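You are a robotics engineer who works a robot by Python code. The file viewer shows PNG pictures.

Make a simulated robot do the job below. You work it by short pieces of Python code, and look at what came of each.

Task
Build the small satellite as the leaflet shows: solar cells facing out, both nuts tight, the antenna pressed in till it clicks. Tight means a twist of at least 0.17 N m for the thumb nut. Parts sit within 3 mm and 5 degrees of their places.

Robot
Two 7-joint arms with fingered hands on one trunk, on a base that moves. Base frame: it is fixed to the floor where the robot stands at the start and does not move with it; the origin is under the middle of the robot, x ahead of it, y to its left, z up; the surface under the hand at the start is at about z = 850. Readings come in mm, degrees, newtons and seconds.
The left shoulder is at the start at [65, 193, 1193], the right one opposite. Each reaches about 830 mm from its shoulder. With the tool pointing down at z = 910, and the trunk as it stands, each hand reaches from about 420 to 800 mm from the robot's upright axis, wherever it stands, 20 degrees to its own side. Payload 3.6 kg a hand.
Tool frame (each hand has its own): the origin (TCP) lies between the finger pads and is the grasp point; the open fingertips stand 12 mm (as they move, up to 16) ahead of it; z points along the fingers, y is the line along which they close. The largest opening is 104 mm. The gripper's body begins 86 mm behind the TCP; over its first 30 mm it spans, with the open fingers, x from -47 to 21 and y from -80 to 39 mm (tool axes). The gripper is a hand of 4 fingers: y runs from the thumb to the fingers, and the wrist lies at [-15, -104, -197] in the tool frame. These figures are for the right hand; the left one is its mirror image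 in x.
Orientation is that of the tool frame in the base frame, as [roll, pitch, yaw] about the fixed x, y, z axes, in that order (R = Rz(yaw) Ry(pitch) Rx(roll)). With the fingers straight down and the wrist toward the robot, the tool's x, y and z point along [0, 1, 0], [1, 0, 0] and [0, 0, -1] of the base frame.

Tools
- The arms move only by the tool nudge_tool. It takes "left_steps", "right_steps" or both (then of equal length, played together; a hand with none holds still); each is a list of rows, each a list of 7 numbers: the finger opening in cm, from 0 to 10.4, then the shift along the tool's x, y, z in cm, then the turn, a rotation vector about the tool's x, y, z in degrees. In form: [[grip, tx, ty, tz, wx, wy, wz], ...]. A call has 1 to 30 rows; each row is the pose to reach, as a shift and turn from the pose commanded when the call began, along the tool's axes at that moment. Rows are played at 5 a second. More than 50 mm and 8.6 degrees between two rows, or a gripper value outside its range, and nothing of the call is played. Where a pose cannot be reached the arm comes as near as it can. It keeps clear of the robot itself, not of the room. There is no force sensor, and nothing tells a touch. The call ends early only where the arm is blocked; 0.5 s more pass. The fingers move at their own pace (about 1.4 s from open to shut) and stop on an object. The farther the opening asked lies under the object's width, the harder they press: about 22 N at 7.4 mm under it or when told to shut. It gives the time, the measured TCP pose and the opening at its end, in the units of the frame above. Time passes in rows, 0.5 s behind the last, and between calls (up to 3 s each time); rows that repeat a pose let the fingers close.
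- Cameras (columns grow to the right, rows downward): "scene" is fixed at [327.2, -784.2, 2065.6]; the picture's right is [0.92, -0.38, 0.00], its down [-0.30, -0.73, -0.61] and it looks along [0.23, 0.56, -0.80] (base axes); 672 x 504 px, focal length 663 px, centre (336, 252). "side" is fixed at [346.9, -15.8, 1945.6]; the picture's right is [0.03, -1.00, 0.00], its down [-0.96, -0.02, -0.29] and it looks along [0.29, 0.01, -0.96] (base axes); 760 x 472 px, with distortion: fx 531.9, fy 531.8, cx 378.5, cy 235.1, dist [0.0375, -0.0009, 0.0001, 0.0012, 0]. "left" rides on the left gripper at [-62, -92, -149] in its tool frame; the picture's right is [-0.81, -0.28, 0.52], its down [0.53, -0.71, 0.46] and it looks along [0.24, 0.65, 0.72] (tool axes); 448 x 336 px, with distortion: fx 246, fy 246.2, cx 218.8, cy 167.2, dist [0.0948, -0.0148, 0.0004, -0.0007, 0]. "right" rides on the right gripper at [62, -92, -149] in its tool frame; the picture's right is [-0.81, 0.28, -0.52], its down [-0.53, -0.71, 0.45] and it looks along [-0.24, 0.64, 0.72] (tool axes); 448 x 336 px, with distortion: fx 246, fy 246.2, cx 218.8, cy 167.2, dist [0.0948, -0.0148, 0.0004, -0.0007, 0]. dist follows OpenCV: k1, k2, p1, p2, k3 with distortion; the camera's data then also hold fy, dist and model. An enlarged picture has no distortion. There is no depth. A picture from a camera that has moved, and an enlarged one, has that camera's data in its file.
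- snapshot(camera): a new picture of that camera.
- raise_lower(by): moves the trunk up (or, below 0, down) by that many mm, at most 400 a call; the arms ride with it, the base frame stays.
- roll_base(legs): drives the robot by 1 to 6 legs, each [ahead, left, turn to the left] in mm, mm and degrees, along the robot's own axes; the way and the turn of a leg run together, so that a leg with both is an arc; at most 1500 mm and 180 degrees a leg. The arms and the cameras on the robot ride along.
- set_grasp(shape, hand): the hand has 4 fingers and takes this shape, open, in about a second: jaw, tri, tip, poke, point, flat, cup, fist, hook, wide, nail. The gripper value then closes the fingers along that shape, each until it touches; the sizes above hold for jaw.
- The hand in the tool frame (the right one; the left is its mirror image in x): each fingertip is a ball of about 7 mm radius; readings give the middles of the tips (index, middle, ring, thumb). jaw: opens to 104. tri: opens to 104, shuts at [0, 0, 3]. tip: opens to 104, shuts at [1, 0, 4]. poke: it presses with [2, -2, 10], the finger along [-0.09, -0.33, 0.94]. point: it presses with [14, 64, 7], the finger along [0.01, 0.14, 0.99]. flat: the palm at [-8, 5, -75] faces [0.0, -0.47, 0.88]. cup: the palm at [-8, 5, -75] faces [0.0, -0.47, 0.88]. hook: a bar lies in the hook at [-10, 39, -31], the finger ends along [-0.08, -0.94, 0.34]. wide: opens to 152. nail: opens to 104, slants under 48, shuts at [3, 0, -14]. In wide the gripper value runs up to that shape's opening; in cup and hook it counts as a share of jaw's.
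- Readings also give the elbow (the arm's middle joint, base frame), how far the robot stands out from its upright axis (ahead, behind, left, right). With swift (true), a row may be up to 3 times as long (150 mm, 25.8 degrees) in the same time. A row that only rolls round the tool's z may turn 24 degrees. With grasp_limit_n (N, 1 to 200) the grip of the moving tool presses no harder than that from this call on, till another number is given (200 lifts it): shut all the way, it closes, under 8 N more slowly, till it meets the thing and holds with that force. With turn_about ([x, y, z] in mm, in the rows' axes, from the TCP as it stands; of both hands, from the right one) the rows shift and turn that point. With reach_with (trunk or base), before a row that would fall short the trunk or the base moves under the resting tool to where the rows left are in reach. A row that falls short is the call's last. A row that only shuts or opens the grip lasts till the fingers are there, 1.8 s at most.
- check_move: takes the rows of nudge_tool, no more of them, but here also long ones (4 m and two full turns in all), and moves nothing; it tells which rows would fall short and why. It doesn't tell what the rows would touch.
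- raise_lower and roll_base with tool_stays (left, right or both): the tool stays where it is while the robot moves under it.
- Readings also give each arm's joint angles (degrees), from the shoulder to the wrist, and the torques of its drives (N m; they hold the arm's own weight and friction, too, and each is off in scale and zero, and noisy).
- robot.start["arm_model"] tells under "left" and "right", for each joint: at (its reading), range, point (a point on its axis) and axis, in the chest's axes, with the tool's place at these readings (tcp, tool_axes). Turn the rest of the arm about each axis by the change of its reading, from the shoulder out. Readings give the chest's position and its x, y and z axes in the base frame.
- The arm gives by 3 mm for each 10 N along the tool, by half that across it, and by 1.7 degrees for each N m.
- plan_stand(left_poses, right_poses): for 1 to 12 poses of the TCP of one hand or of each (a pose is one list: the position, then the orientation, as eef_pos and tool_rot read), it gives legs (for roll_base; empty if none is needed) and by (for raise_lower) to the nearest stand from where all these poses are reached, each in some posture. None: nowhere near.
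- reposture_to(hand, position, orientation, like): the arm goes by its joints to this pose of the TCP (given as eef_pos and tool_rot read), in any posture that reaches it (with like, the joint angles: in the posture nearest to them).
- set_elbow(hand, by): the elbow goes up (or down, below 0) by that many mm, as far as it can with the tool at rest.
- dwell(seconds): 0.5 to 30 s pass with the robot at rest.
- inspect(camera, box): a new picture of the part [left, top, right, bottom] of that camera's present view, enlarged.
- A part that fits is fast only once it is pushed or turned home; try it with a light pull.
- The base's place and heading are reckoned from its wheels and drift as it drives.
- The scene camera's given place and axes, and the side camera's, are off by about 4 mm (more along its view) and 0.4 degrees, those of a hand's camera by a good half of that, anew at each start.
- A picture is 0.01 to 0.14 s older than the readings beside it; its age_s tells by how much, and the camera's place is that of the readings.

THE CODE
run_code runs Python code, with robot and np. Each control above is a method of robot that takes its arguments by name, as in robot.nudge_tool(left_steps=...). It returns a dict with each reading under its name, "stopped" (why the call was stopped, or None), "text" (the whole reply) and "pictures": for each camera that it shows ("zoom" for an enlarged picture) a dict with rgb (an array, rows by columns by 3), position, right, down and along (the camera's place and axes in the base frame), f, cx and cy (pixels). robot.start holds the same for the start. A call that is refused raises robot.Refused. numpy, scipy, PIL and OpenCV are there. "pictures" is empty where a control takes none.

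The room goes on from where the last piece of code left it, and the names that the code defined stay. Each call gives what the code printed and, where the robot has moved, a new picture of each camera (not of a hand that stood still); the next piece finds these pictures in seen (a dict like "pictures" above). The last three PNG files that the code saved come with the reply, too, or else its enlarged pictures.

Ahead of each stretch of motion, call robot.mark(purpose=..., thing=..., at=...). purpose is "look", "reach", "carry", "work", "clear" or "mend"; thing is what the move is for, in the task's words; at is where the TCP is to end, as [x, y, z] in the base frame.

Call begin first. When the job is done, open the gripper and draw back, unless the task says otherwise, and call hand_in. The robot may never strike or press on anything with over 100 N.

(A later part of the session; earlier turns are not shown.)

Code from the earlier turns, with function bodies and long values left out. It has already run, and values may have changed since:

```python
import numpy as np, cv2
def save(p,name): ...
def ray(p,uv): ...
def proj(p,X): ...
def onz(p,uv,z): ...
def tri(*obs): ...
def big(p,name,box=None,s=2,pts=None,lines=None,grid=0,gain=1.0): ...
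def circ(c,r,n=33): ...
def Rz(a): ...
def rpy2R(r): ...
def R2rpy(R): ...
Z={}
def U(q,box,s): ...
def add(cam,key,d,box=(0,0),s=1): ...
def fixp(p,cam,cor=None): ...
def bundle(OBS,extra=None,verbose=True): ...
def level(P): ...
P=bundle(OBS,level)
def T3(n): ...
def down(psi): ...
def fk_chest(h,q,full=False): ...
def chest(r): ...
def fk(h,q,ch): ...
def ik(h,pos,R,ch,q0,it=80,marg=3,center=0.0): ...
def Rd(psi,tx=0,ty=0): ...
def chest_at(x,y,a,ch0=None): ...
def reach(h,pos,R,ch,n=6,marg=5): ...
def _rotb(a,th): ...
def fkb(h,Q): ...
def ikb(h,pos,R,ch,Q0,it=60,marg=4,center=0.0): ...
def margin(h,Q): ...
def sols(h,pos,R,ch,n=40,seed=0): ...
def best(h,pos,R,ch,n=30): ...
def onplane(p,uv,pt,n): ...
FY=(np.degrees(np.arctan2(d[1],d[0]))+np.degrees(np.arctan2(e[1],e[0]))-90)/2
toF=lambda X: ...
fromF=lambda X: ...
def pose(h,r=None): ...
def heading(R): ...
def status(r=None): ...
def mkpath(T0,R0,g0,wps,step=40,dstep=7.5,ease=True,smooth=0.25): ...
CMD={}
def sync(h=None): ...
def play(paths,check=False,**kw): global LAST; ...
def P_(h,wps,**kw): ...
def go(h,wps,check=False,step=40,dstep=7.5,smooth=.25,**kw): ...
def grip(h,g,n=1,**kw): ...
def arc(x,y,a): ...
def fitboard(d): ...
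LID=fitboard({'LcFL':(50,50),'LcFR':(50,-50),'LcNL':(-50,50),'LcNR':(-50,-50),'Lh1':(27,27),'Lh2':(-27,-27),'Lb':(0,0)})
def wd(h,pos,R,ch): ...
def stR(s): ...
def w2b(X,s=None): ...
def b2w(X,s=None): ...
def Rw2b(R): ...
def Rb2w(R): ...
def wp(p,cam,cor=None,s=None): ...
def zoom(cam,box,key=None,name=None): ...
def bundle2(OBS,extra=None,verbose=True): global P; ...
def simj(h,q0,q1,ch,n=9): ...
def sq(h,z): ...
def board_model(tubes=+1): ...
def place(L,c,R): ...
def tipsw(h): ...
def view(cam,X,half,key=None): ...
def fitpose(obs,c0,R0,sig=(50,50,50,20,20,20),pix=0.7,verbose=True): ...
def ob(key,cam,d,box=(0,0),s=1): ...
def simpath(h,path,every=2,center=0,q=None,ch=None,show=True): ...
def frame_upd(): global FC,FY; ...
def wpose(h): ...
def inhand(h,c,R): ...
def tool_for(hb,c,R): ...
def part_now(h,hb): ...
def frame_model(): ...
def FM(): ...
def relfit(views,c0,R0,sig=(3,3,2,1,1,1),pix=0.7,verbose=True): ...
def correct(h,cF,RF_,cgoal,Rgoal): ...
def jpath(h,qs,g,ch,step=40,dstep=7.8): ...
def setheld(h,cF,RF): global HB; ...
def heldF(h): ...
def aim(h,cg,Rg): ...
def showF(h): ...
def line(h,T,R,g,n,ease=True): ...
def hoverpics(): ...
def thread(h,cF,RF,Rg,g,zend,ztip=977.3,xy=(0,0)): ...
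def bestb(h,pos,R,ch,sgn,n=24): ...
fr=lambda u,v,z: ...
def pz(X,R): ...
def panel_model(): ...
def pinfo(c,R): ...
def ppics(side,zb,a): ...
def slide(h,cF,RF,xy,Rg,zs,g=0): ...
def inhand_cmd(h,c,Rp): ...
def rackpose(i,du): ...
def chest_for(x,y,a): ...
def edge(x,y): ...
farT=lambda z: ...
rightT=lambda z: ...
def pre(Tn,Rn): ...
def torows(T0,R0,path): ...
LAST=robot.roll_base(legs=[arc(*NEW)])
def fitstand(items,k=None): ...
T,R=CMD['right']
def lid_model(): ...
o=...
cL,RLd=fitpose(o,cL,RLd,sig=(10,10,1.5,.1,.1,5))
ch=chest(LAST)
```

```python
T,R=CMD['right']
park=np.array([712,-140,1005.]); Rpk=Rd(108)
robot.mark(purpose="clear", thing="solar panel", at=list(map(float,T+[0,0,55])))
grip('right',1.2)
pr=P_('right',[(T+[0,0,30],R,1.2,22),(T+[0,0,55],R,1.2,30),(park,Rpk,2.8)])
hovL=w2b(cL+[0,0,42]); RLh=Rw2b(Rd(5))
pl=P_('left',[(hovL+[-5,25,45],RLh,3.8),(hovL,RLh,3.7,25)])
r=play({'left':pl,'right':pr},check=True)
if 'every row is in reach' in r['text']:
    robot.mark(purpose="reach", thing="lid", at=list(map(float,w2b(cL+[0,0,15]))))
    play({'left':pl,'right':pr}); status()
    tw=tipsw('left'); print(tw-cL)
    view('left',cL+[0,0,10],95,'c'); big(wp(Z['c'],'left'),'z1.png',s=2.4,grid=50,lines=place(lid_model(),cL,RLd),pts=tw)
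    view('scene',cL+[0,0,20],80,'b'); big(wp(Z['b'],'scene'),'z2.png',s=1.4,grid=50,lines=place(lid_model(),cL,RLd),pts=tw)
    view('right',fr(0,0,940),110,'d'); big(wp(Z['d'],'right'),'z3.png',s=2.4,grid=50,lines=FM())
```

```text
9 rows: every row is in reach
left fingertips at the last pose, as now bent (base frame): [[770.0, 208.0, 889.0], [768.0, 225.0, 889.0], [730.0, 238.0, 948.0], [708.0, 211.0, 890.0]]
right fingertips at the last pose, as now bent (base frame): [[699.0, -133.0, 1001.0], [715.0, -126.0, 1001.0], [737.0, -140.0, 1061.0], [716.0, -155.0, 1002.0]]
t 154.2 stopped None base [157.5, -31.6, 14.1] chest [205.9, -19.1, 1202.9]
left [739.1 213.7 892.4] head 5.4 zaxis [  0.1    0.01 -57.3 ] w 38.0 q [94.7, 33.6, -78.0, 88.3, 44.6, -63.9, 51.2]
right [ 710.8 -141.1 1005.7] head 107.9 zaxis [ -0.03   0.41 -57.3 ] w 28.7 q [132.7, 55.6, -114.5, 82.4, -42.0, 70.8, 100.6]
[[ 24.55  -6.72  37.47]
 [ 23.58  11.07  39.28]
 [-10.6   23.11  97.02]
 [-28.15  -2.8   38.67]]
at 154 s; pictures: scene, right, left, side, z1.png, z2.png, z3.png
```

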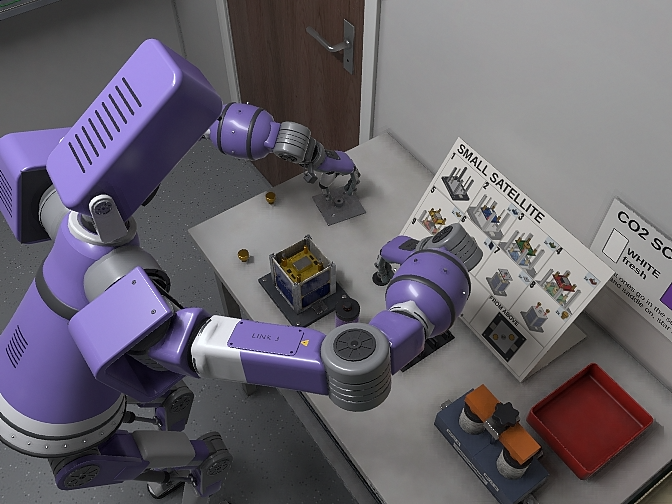

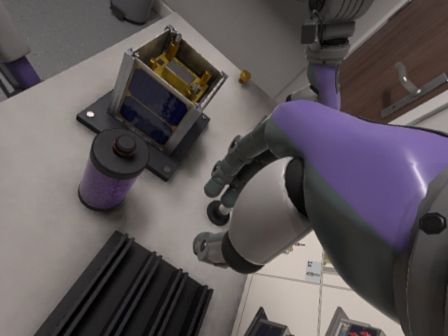

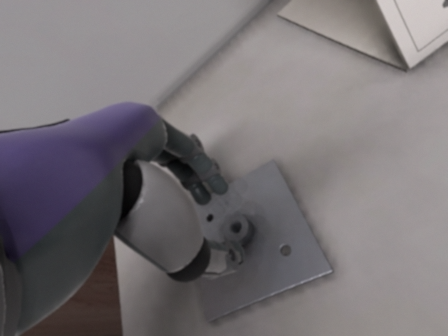

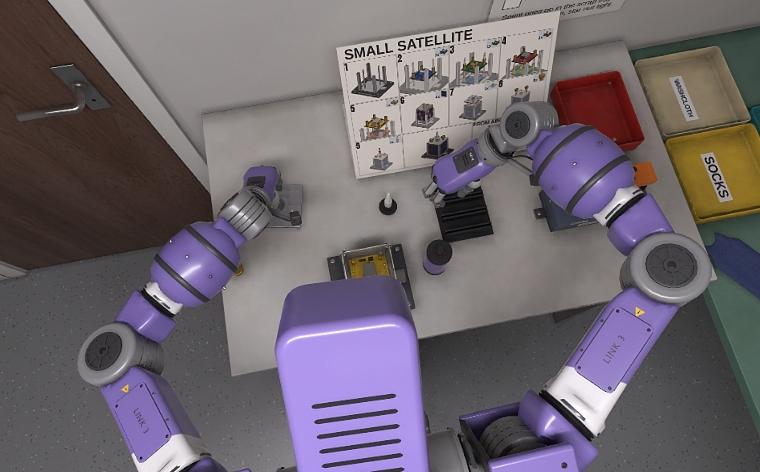

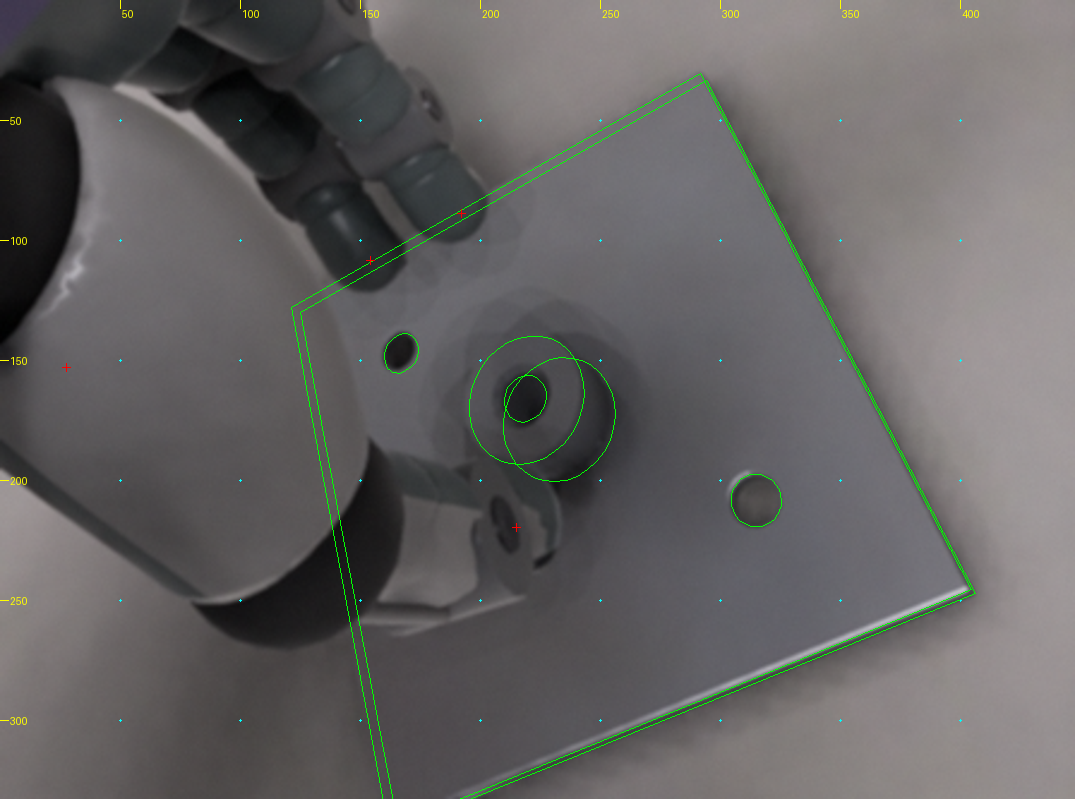

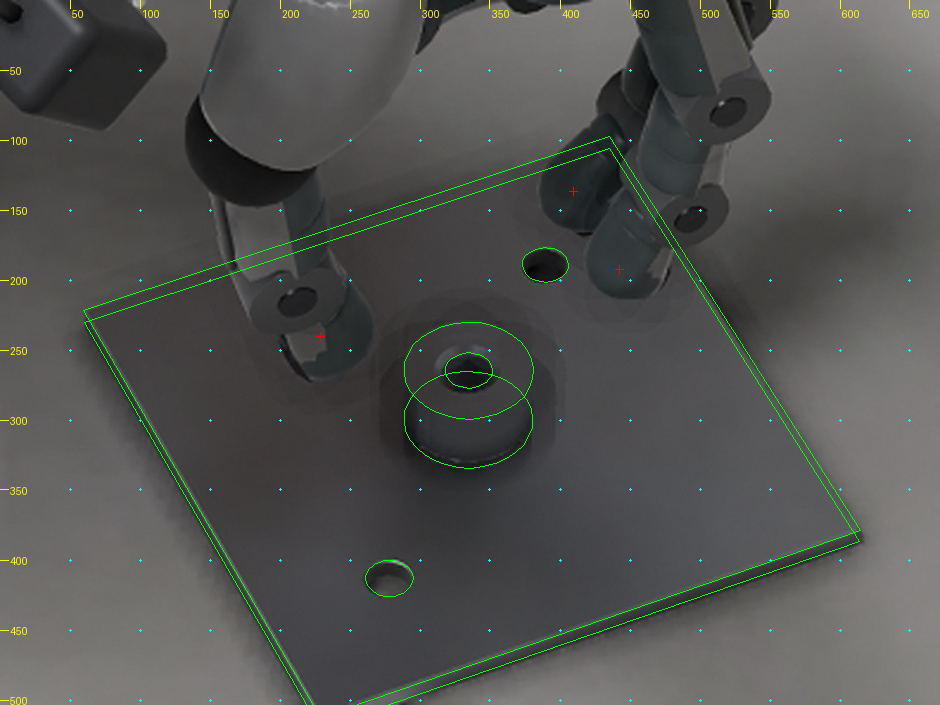

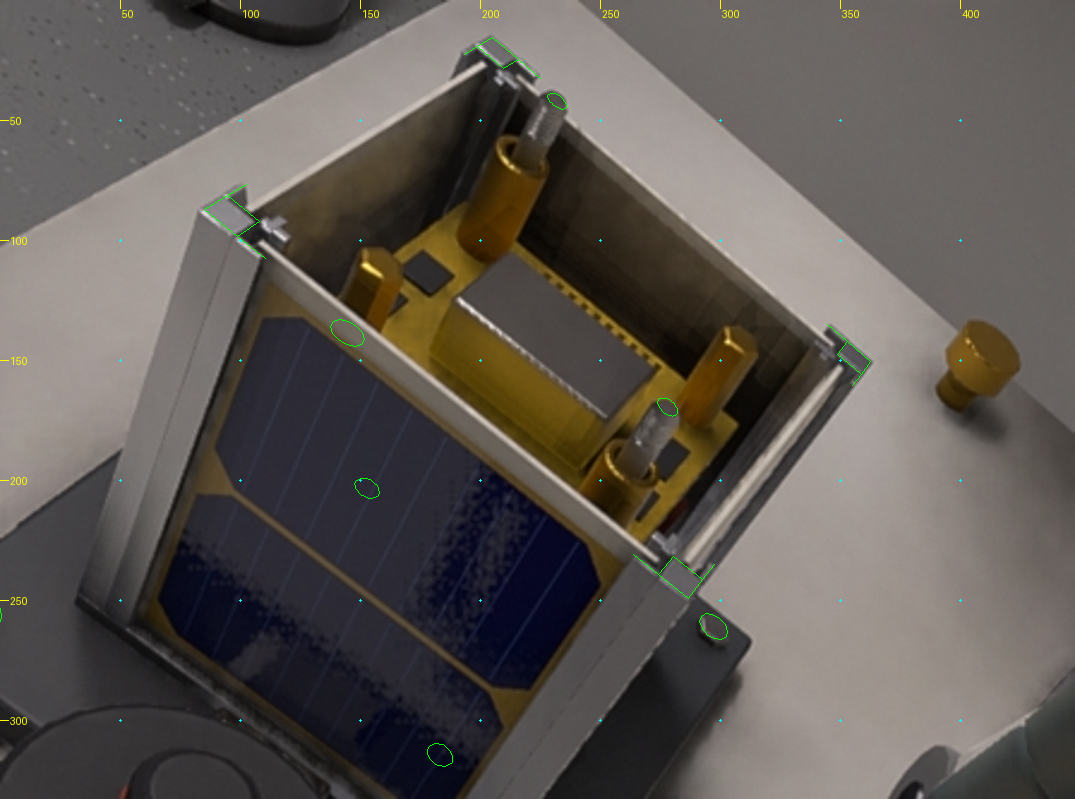

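```python
T,R=CMD['left']
Tg=T+R[:,1]*0.7-[0,0,26.6]
go('left',[(Tg+[0,0,8],R,3.4,14),(Tg,R,3.3,7)])
grip('left',0,grasp_limit_n=14); status(); print(LAST['left_fingertips'])
tw=tipsw('left'); print(tw-cL)
view('left',cL+[0,0,10],95,'c'); big(wp(Z['c'],'left'),'z1.png',s=2.2,grid=50,lines=place(lid_model(),cL,RLd),pts=tw)
view('scene',cL+[0,0,15],70,'b'); big(wp(Z['b'],'scene'),'z2.png',s=1.4,grid=50,lines=place(lid_model(),cL,RLd),pts=tw,gain=1.3)
```

```text
t 157.1 stopped None base [157.5, -31.6, 14.1] chest [205.9, -19.1, 1203.0]
left [740.9 213.9 867.2] head 5.4 zaxis [  0.1    0.01 -57.3 ] w 13.2 q [93.0, 32.8, -79.9, 85.9, 42.7, -60.5, 52.1]
right [ 710.8 -141.  1005.8] head 107.9 zaxis [ -0.03   0.41 -57.3 ] w 28.7 q [132.8, 55.6, -114.5, 82.4, -42.0, 70.7, 100.6]
[[-8.9, 12.0, 2.9], [9.5, 13.3, 3.9], [24.8, -6.8, -60.9], [0.8, -14.6, 4.1]]
[[ 13.75  -8.18  13.54]
 [ 13.34  10.26  12.56]
 [ -8.23  23.57  77.33]
 [-13.63  -1.    12.29]]
at 157 s; pictures: scene, left, side, z1.png, z2.png
```

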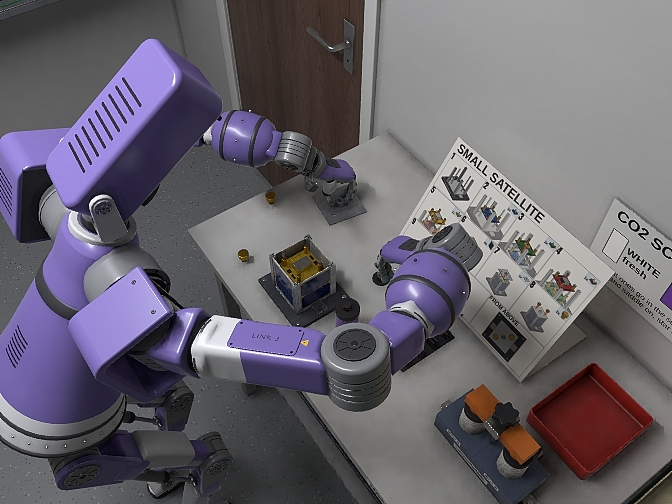

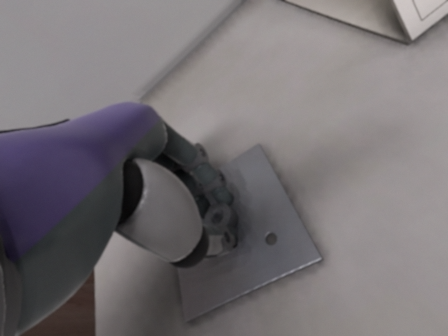

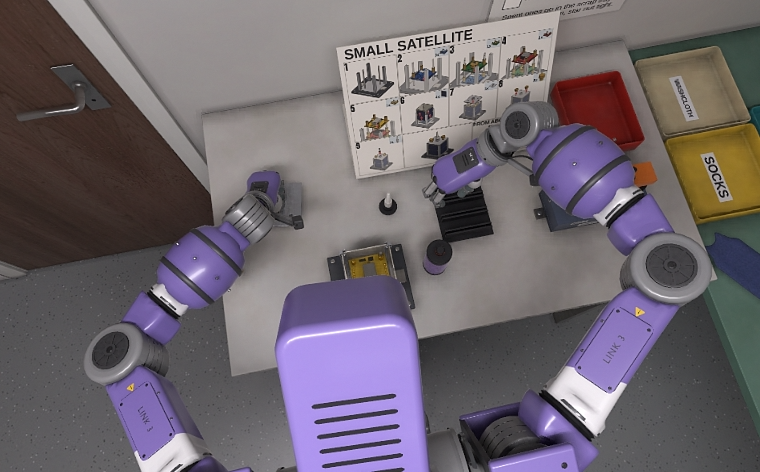

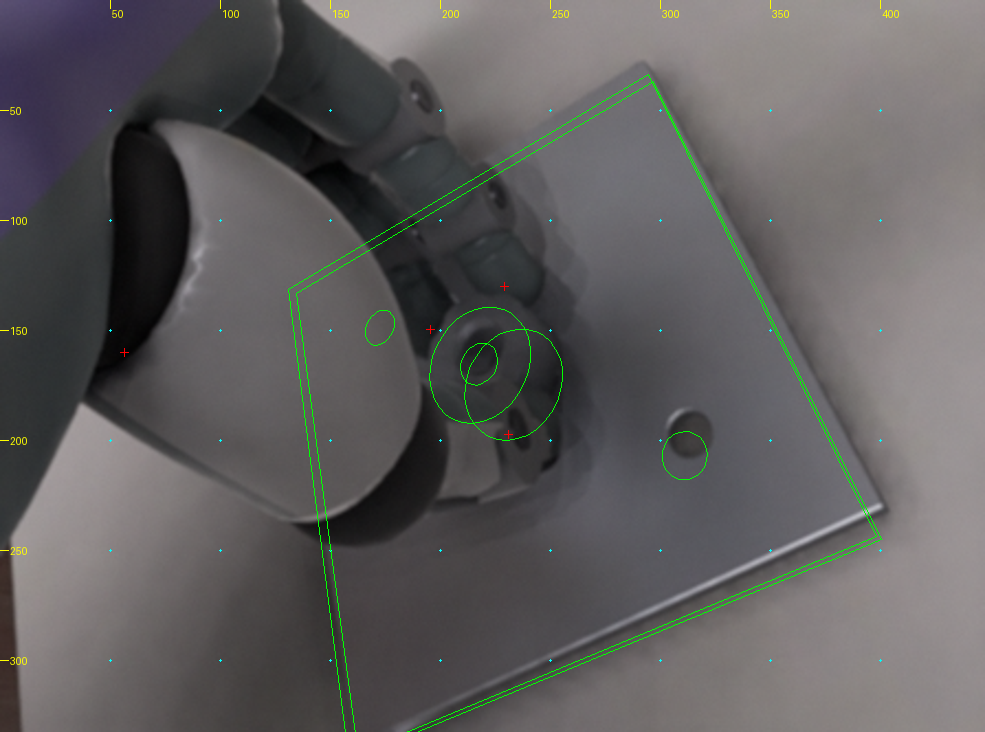

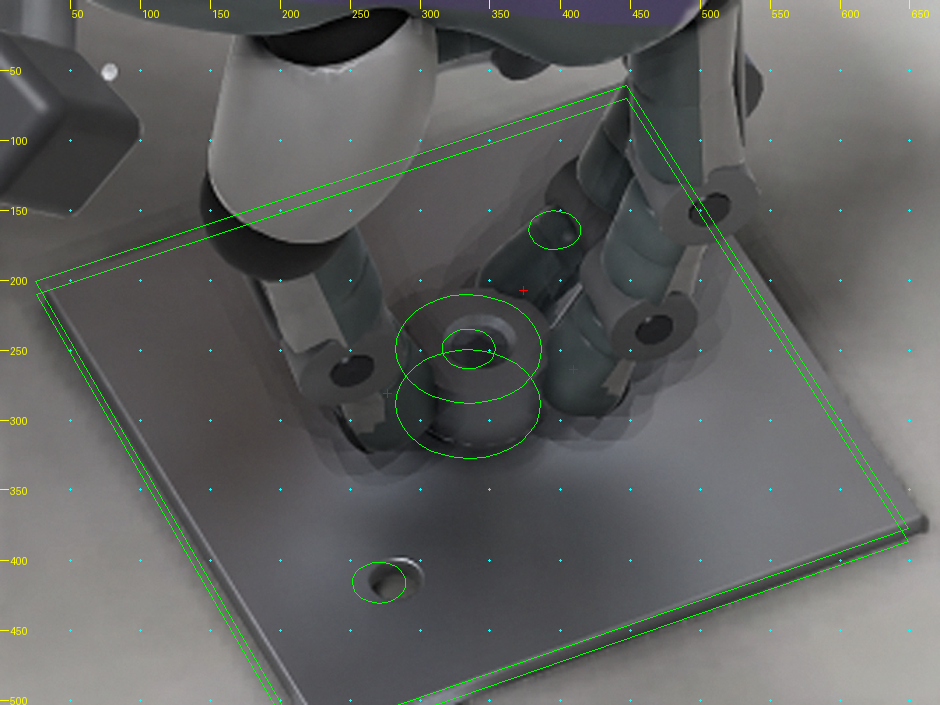

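```python
o=ob('c','left',[((-27,-27,3),(688,433)),((50,-50,3),(641,63)),((-50,-50,3),(882,505)),((0,0,15.5),(478,346))],s=2.2)
o+=ob('b','scene',[((-27,-27,3),(396,579)),((0,0,15.5),(479,338)),((50,-50,3),(925,514)),((-50,50,3),(49,288))],s=1.4)
cL2,RL2=fitpose(o,cL,RLd,sig=(10,10,1,.5,.5,5))
HBL=inhand_cmd('left',cL2,RL2); print(HBL)
T,R=CMD['left']
RgL=Rz(-90)
Tf,Rf=tool_for(HBL,fr(0,0,990),Rz(FY)@RgL)
wps=[(T+[0,0,25],R,0,12),(np.array([712,175,985.]),Rd(-18),0),(np.array([640,88,1012.]),Rd(-50),0),(Tf,Rf,0,28)]
pth=P_('left',wps); simpath('left',pth,every=3)
r=play({'left':pth},check=True)
if 'every row is in reach' in r['text']:
    robot.mark(purpose="carry", thing="lid", at=list(map(float,Tf-[0,0,24.6])))
    play({'left':pth}); status(); print(LAST['left_fingertips'])
    c0,R0=part_now('left',HBL)
    view('left',c0,100,'c'); big(wp(Z['c'],'left'),'z1.png',s=2.6,grid=50,gain=1.2)
    view('scene',c0,95,'b'); big(wp(Z['b'],'scene'),'z2.png',s=1.6,grid=50,gain=1.3)
    view('right',c0,100,'d'); big(wp(Z['d'],'right'),'z3.png',s=2.6,grid=50,gain=1.2)
```

```text
fit [743.47 209.02 853.41] rpy [-0.71 -0.06  3.21] res px [1.4 2.4 1.8 1.8 1.6 4.  1.2 2.9] sd [0.12 0.18 0.24 0.25 0.23 0.12]
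(array([-1.73,  0.75, 13.29]), array([[-0.03,  1.  ,  0.01],
       [ 1.  ,  0.03, -0.  ],
       [-0.  ,  0.01, -1.  ]]))
0 [741. 214. 872.] h5 q [ 94.  33. -80.  86.  44. -61.  51.] err 0.0 elbow [ 393.  376. 1095.]
3 [729. 199. 929.] h-4 q [ 99.  36. -78.  93.  53. -63.  42.] err 0.0 elbow [ 391.  389. 1121.]
6 [696. 155. 991.] h-25 q [104.  38. -76.  99.  68. -64.  23.] err 0.0 elbow [ 389.  399. 1149.]
9 [ 648.   98. 1008.] h-46 q [105.  36. -74. 105.  79. -64.   8.] err 0.0 elbow [ 395.  394. 1153.]
12 [ 598.   39. 1007.] h-66 q [104.  32. -75. 110.  86. -65.  -4.] err 0.0 elbow [ 410.  376. 1147.]
14 [ 574.   10. 1004.] h-76 q [104.  29. -75. 111.  89. -66. -10.] err 0.0 elbow [ 421.  362. 1143.]
15 rows: every row is in reach
left fingertips at the last pose, as now bent (base frame): [[567.0, -5.0, 999.0], [586.0, 0.0, 999.0], [594.0, 23.0, 1064.0], [569.0, 24.0, 1000.0]]
t 160.5 stopped None base [157.5, -31.6, 14.2] chest [205.8, -19.2, 1203.4]
left [ 573.4    9.9 1002.8] head -75.6 zaxis [  1.09   0.18 -57.29] w 13.2 q [102.9, 28.7, -74.0, 111.7, 87.8, -66.2, -9.8]
right [ 710.9 -141.  1005.7] head 107.9 zaxis [ -0.03   0.41 -57.3 ] w 28.7 q [132.7, 55.6, -114.5, 82.4, -42.0, 70.7, 100.6]
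[[-8.1, 13.3, 2.5], [8.3, 12.6, 3.5], [24.7, -4.0, -65.8], [1.7, -15.7, 3.2]]
at 161 s; pictures: scene, left, side, z1.png, z2.png, z3.png
```

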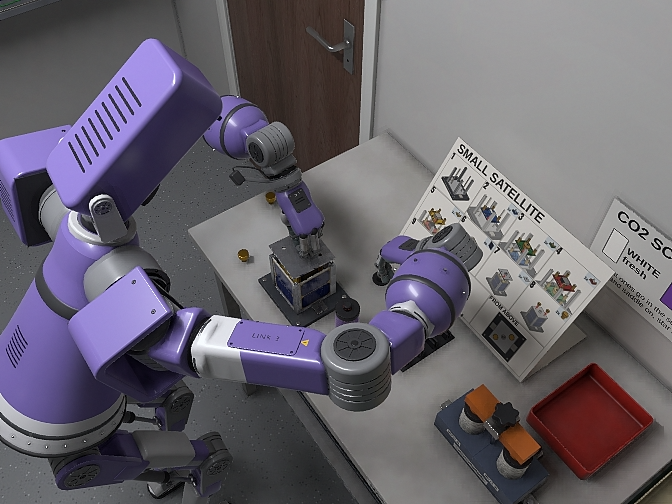

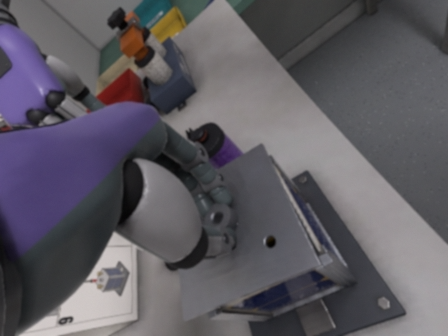

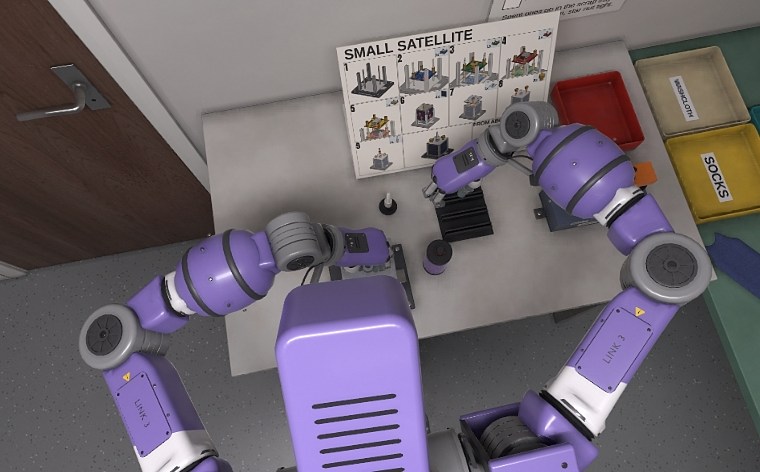

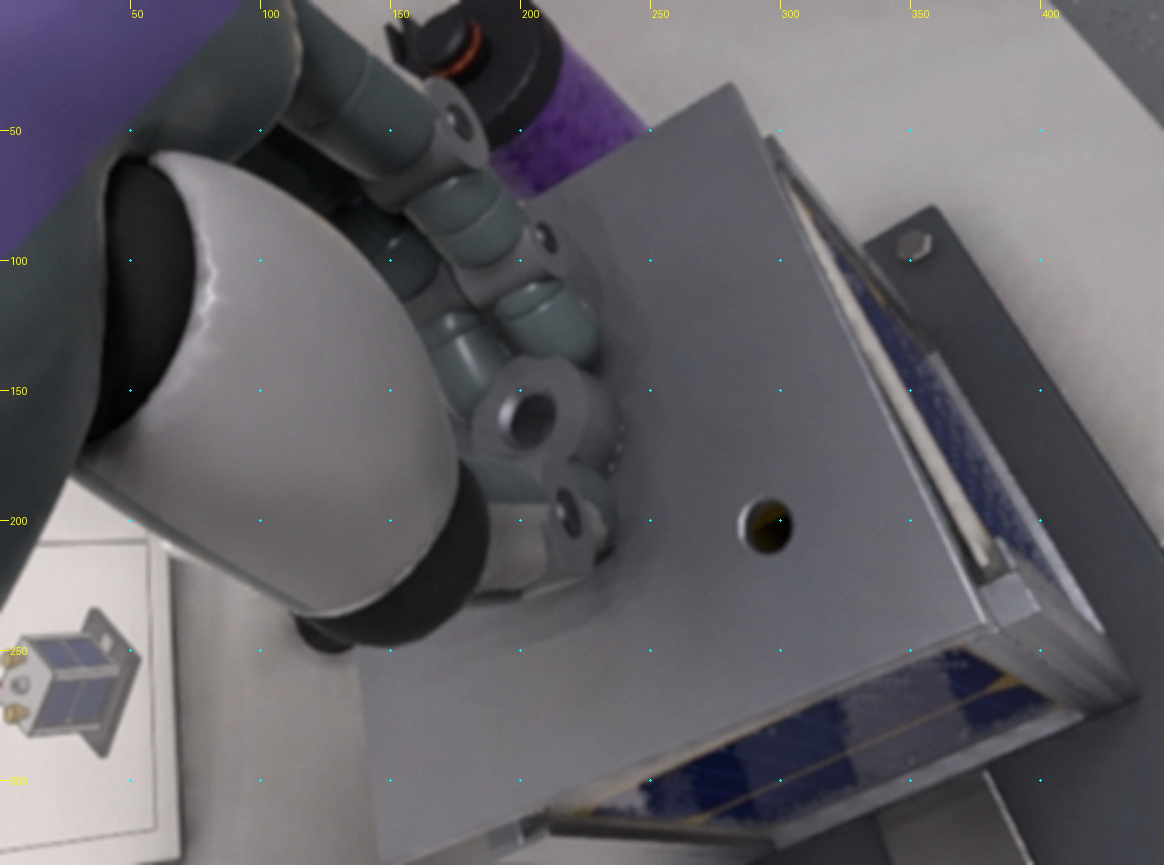

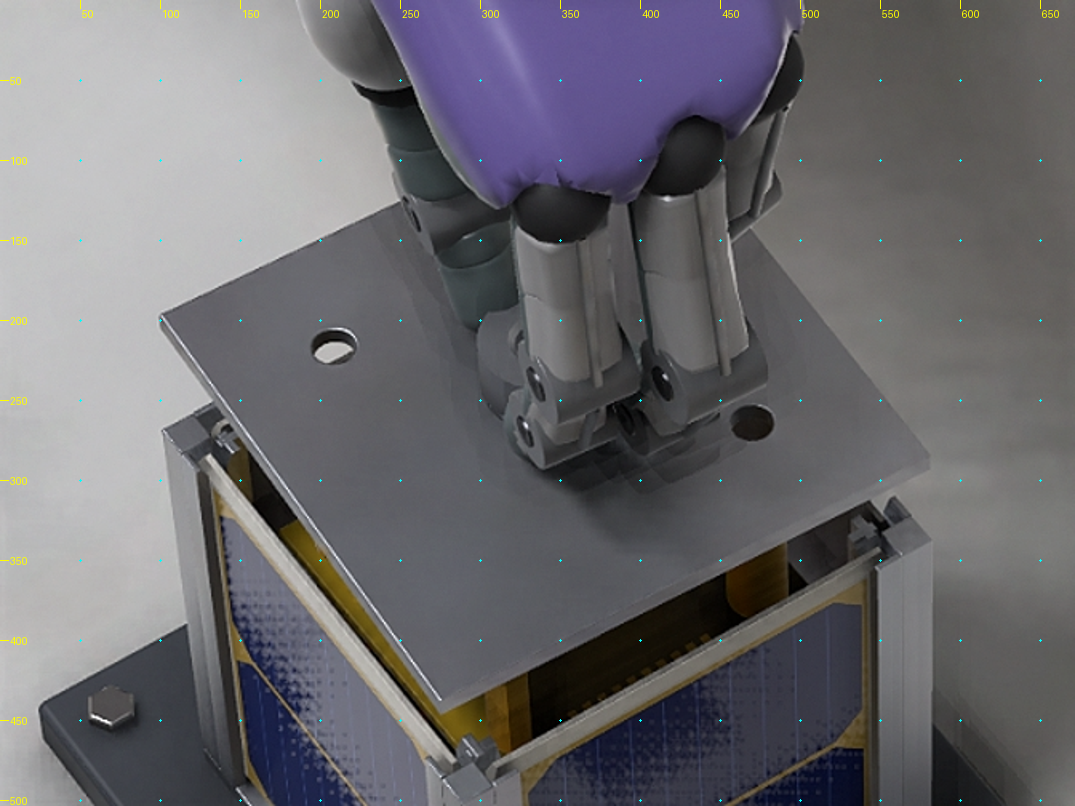

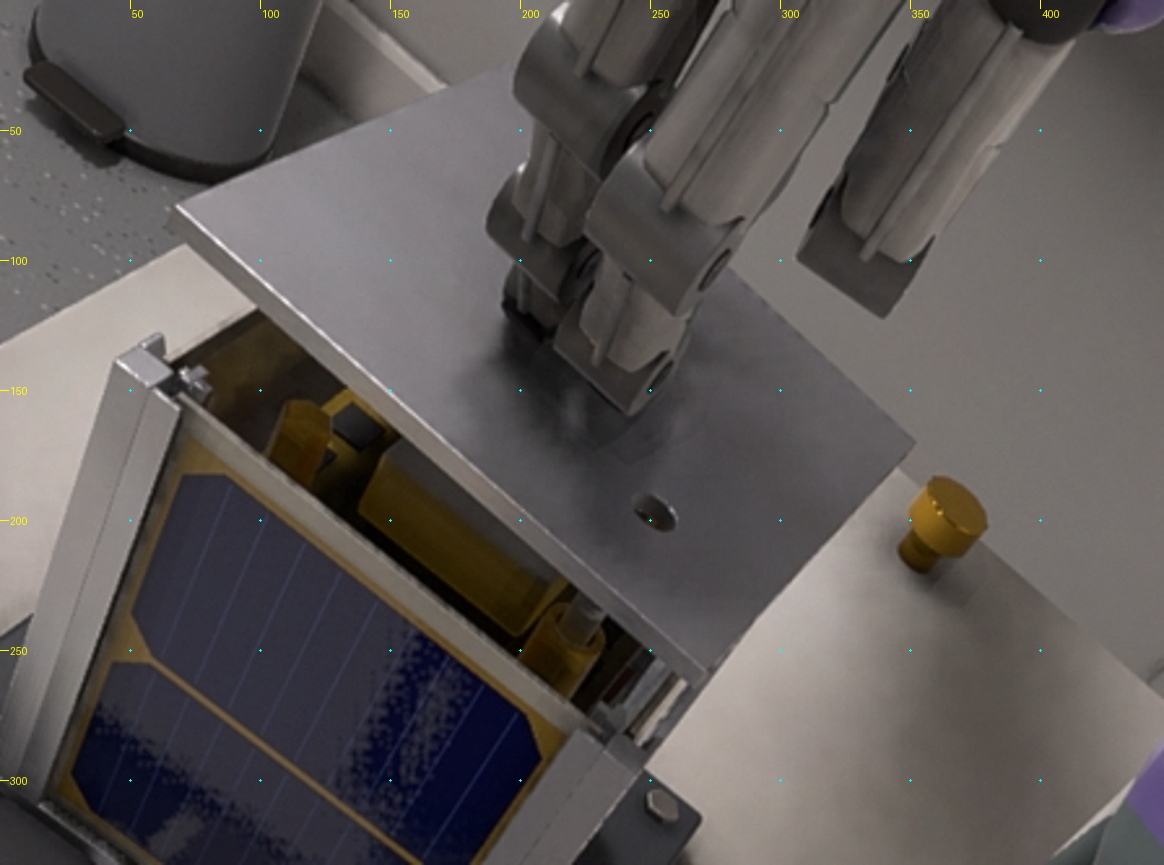

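```python
hA,hB=(27,27,3),(-27,-27,3); kNR,kNL,kFR,kFL=(50,-50,3),(-50,-50,3),(50,50,3),(-50,50,3); bossT=(0,0,15.5)
V=[('c','left',(0,0),2.6,[('bNR',(913,245)),('pNL',(1007,598))],[(hB,(766,525)),(kNR,(731,83)),(kNL,(983,624)),(bossT,(527,418))]),
   ('b','scene',(0,0),1.6,[('pNL',(187,433)),('pFR',(908,536)),('pNR',(468,787)),('bNL',(111,705))],[(hB,(334,346)),(hA,(752,423)),(kNL,(162,316)),(kNR,(441,700)),(kFR,(929,459))]),
   ('d','right',(0,0),2.6,[('pNR',(143,367)),('bFL',(662,804)),('pFR',(625,752))],[(hA,(656,512)),(kNR,(179,207)),(kFR,(708,672)),(kFL,(915,441))])]
cF,RF=relfit(V,c0,R0,sig=(3,3,3,3,3,3))
print('holes',cF+RF@[27,27,0],cF+RF@[-27,-27,0])
```

```text
c left [0.4 0.2 0.9 0.8 0.6 0.9]
  b scene [0.3 0.4 2.1 0.5 0.6 0.4 2.4 1.3 2.5]
  d right [0.9 0.4 0.3 0.3 0.4 0.2 0.5]
part in frame [  2.04   2.23 987.92] rpy [ -0.53  -0.03 -92.65] | shift vs prediction [ 2.48  2.66 -1.33  0.08  0.94 -2.6 ] sd [0.15 0.22 0.27 0.22 0.24 0.14]
holes [ 27.76 -25.98 987.68] [-23.68  30.45 988.16]
at 161 s; pictures: none, as the robot has not moved
```

```python
T1,R1=correct('left',cF,RF,(0,0,984),RgL); T2,R2=correct('left',cF,RF,(0,0,979.8),RgL)
go('left',[(T1,R1,0,4),(T2,R2,0,4)],dstep=2.5); status()
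c0=fr(0,0,979.8); R0=Rz(FY)@RgL
view('left',c0,100,'c'); big(wp(Z['c'],'left'),'z1.png',s=2.6,grid=50,gain=1.2)
view('scene',c0,95,'b'); big(wp(Z['b'],'scene'),'z2.png',s=1.6,grid=50,gain=1.3)
view('right',c0,100,'d'); big(wp(Z['d'],'right'),'z3.png',s=2.6,grid=50,gain=1.2)
```

```text
t 161.7 stopped None base [157.5, -31.6, 14.1] chest [205.9, -18.6, 1202.0]
left [570.8   7.3 995. ] head -72.8 zaxis [  1.11   0.13 -57.29] w 13.2 q [103.5, 29.0, -76.2, 113.2, 85.1, -64.1, -5.4]
right [ 710.9 -141.  1005.8] head 107.9 zaxis [ -0.03   0.41 -57.3 ] w 28.7 q [133.0, 55.6, -114.4, 82.5, -42.0, 70.8, 100.7]
at 162 s; pictures: scene, left, side, z1.png, z2.png, z3.png
```

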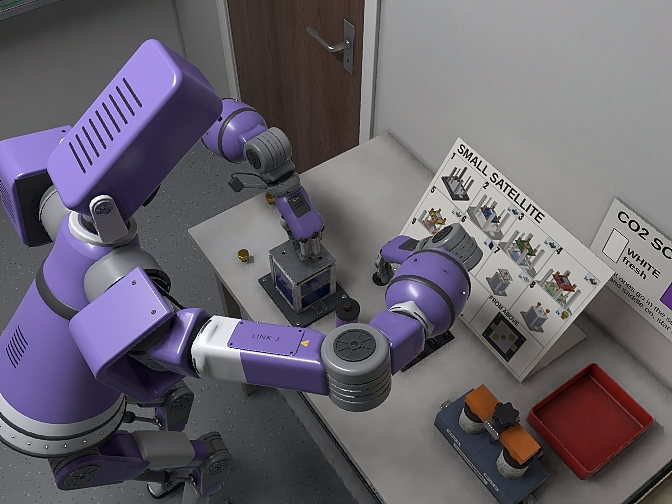

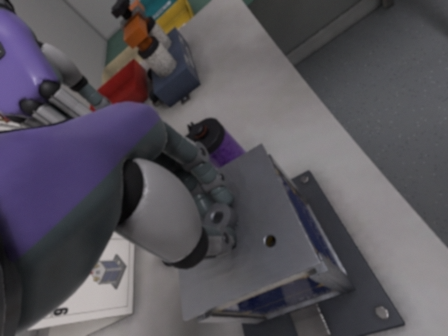

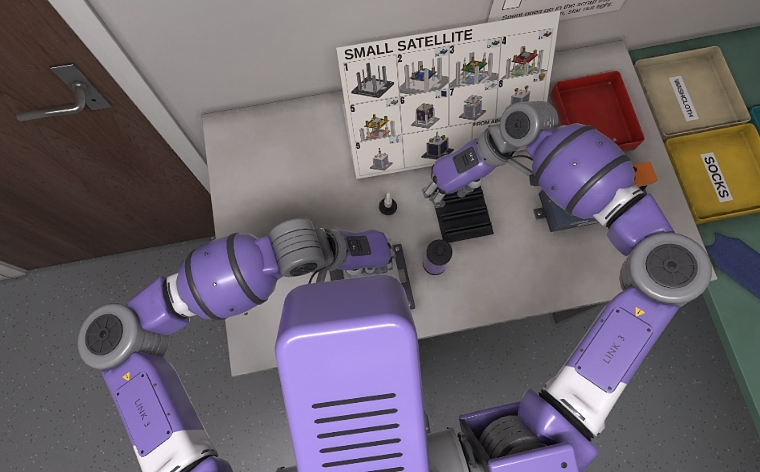

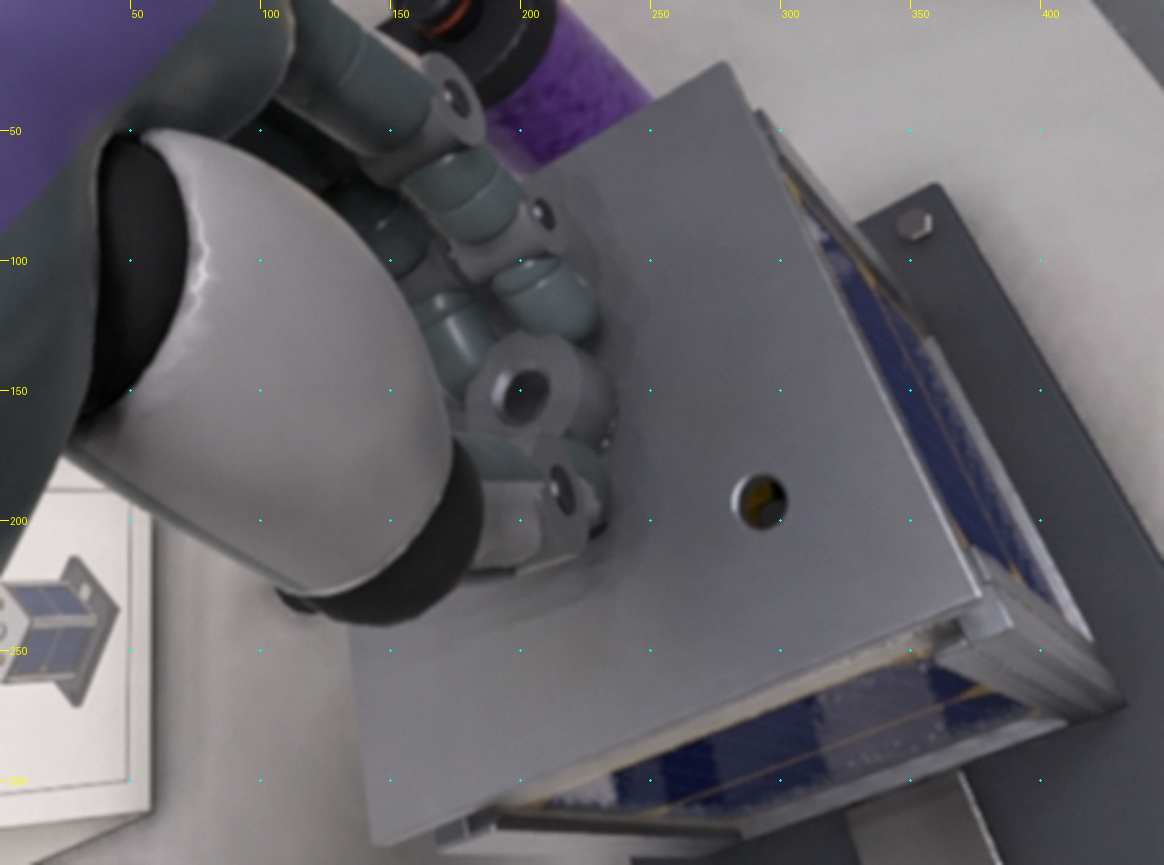

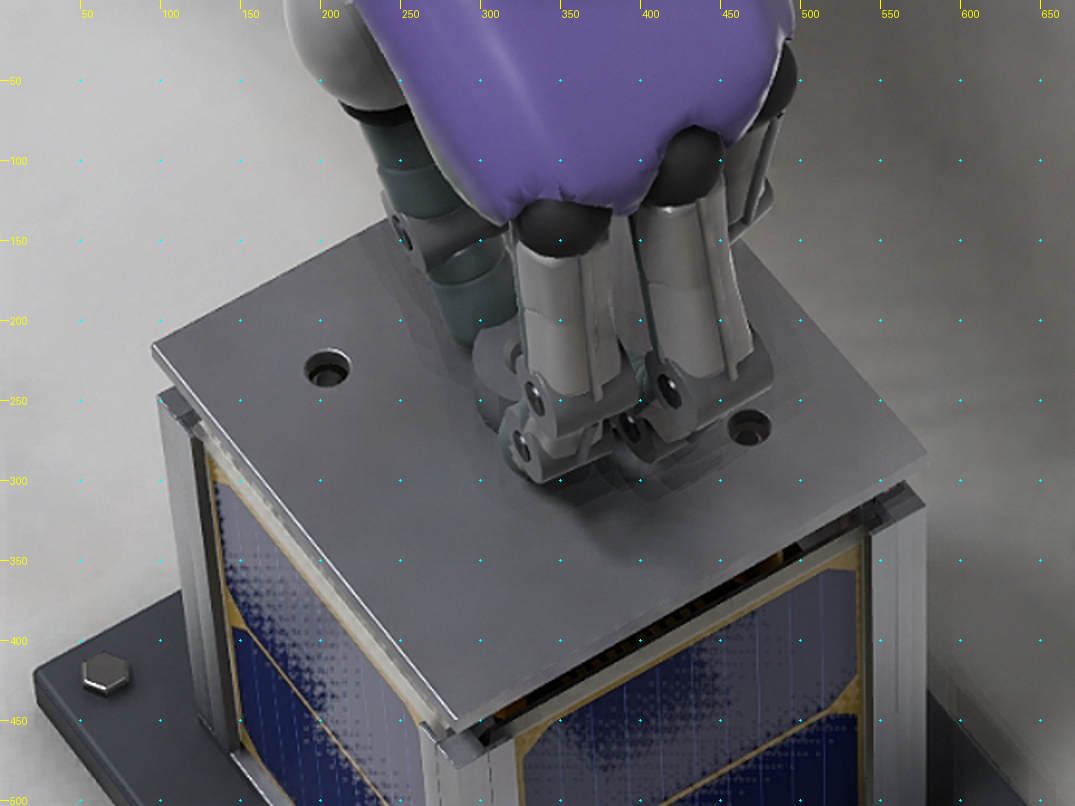

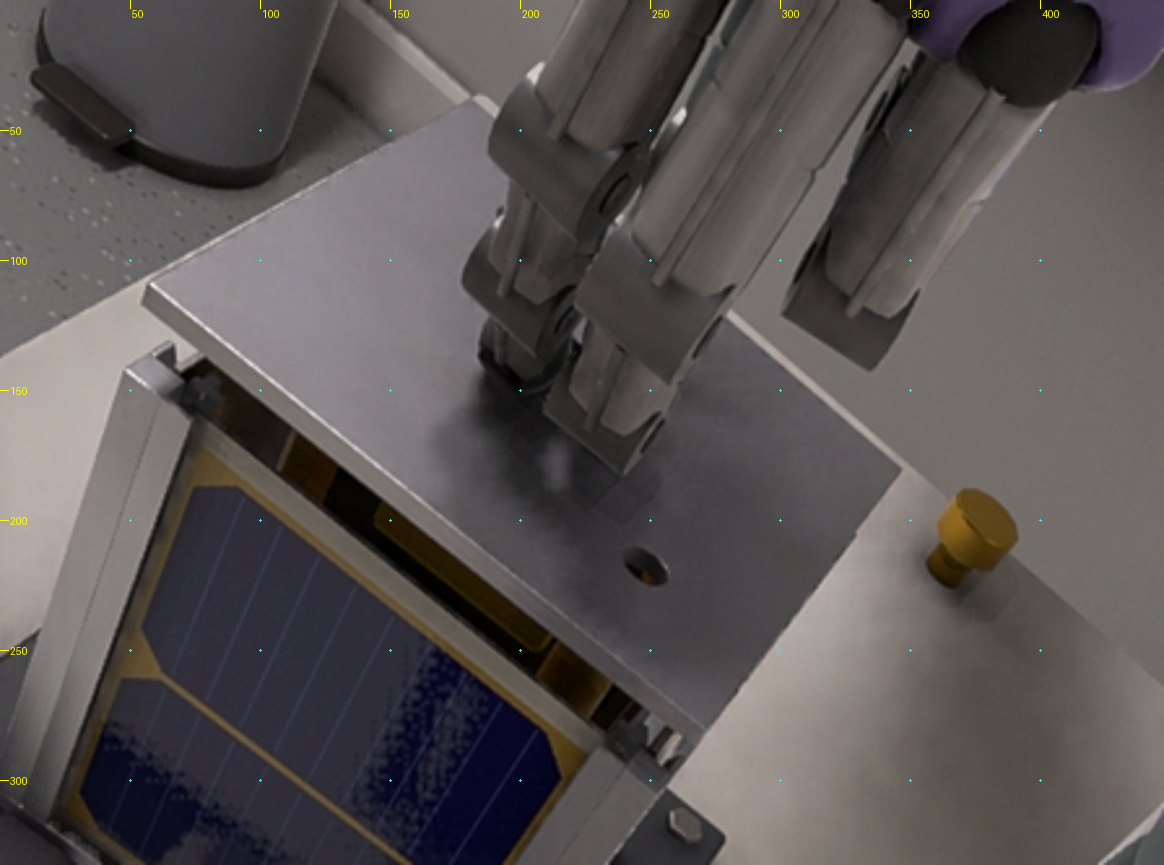

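```python
V=[('c','left',(0,0),2.6,[('bNR',(913,224)),('pNL',(984,618))],[(hB,(760,502)),(kNR,(723,61)),(kNL,(979,596)),(bossT,(521,396)),(kFL,(372,846))]),
   ('b','scene',(0,0),1.6,[('pFR',(902,503)),('bNL',(105,671)),('pNR',(461,749))],[(hB,(327,368)),(hA,(749,427)),(kNL,(153,346)),(kNR,(456,718)),(kFR,(926,452))]),
   ('d','right',(0,0),2.6,[('pNR',(153,374)),('bFL',(685,824))],[(hA,(646,567)),(kNR,(151,284)),(kFR,(706,729)),(kFL,(901,469)),(kNL,(474,97))])]
cF,RF=relfit(V,c0,R0,sig=(2,2,2,1.5,1.5,1.5))
print('holes',cF+RF@[27,27,0],cF+RF@[-27,-27,0])
if np.hypot(*cF[:2])<1.5:
    w=[(*correct('left',cF,RF,(0,0,z),RgL),0,st) for z,st in((978,2),(973,3),(965.6,4))]
    go('left',w); status(); print(CMD['left'][0],LAST['left_fingertips'])
    c0=fr(0,0,965.4)
    view('scene',c0,95,'b'); big(wp(Z['b'],'scene'),'z2.png',s=1.4,gain=1.3,lines=place(lid_model(),c0,R0))
    view('right',c0,100,'d'); big(wp(Z['d'],'right'),'z3.png',s=2.4,gain=1.2)
```

```text
c left [0.  1.2 0.3 0.5 1.2 0.6 0.3]
  b scene [0.8 0.7 0.2 0.6 0.3 2.5 1.9 2.7]
  d right [1.6 0.4 0.5 1.1 0.3 0.4 0.6]
part in frame [ -0.1   -1.19 979.51] rpy [  0.05   0.34 -89.62] | shift vs prediction [-0.1  -1.19 -0.29  0.34 -0.05  0.38] sd [0.16 0.23 0.3  0.2  0.21 0.12]
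holes [ 27.08 -28.01 979.37] [-27.28  25.64 979.65]
t 163.1 stopped None base [157.5, -31.6, 14.2] chest [205.4, -18.6, 1202.2]
left [570.9   7.6 985. ] head -72.8 zaxis [  1.21   0.16 -57.29] w 12.2 q [102.3, 29.4, -76.7, 113.1, 84.1, -63.4, -6.1]
right [ 710.5 -141.  1005.9] head 107.9 zaxis [ -0.03   0.41 -57.3 ] w 28.7 q [132.9, 55.6, -114.5, 82.5, -42.0, 70.8, 100.7]
[572.09   9.   981.5 ] [[-9.4, 12.8, 4.1], [8.8, 13.0, 4.5], [24.7, -4.0, -65.8], [-0.2, -14.7, 2.5]]
at 163 s; pictures: scene, left, side, z2.png, z3.png
```

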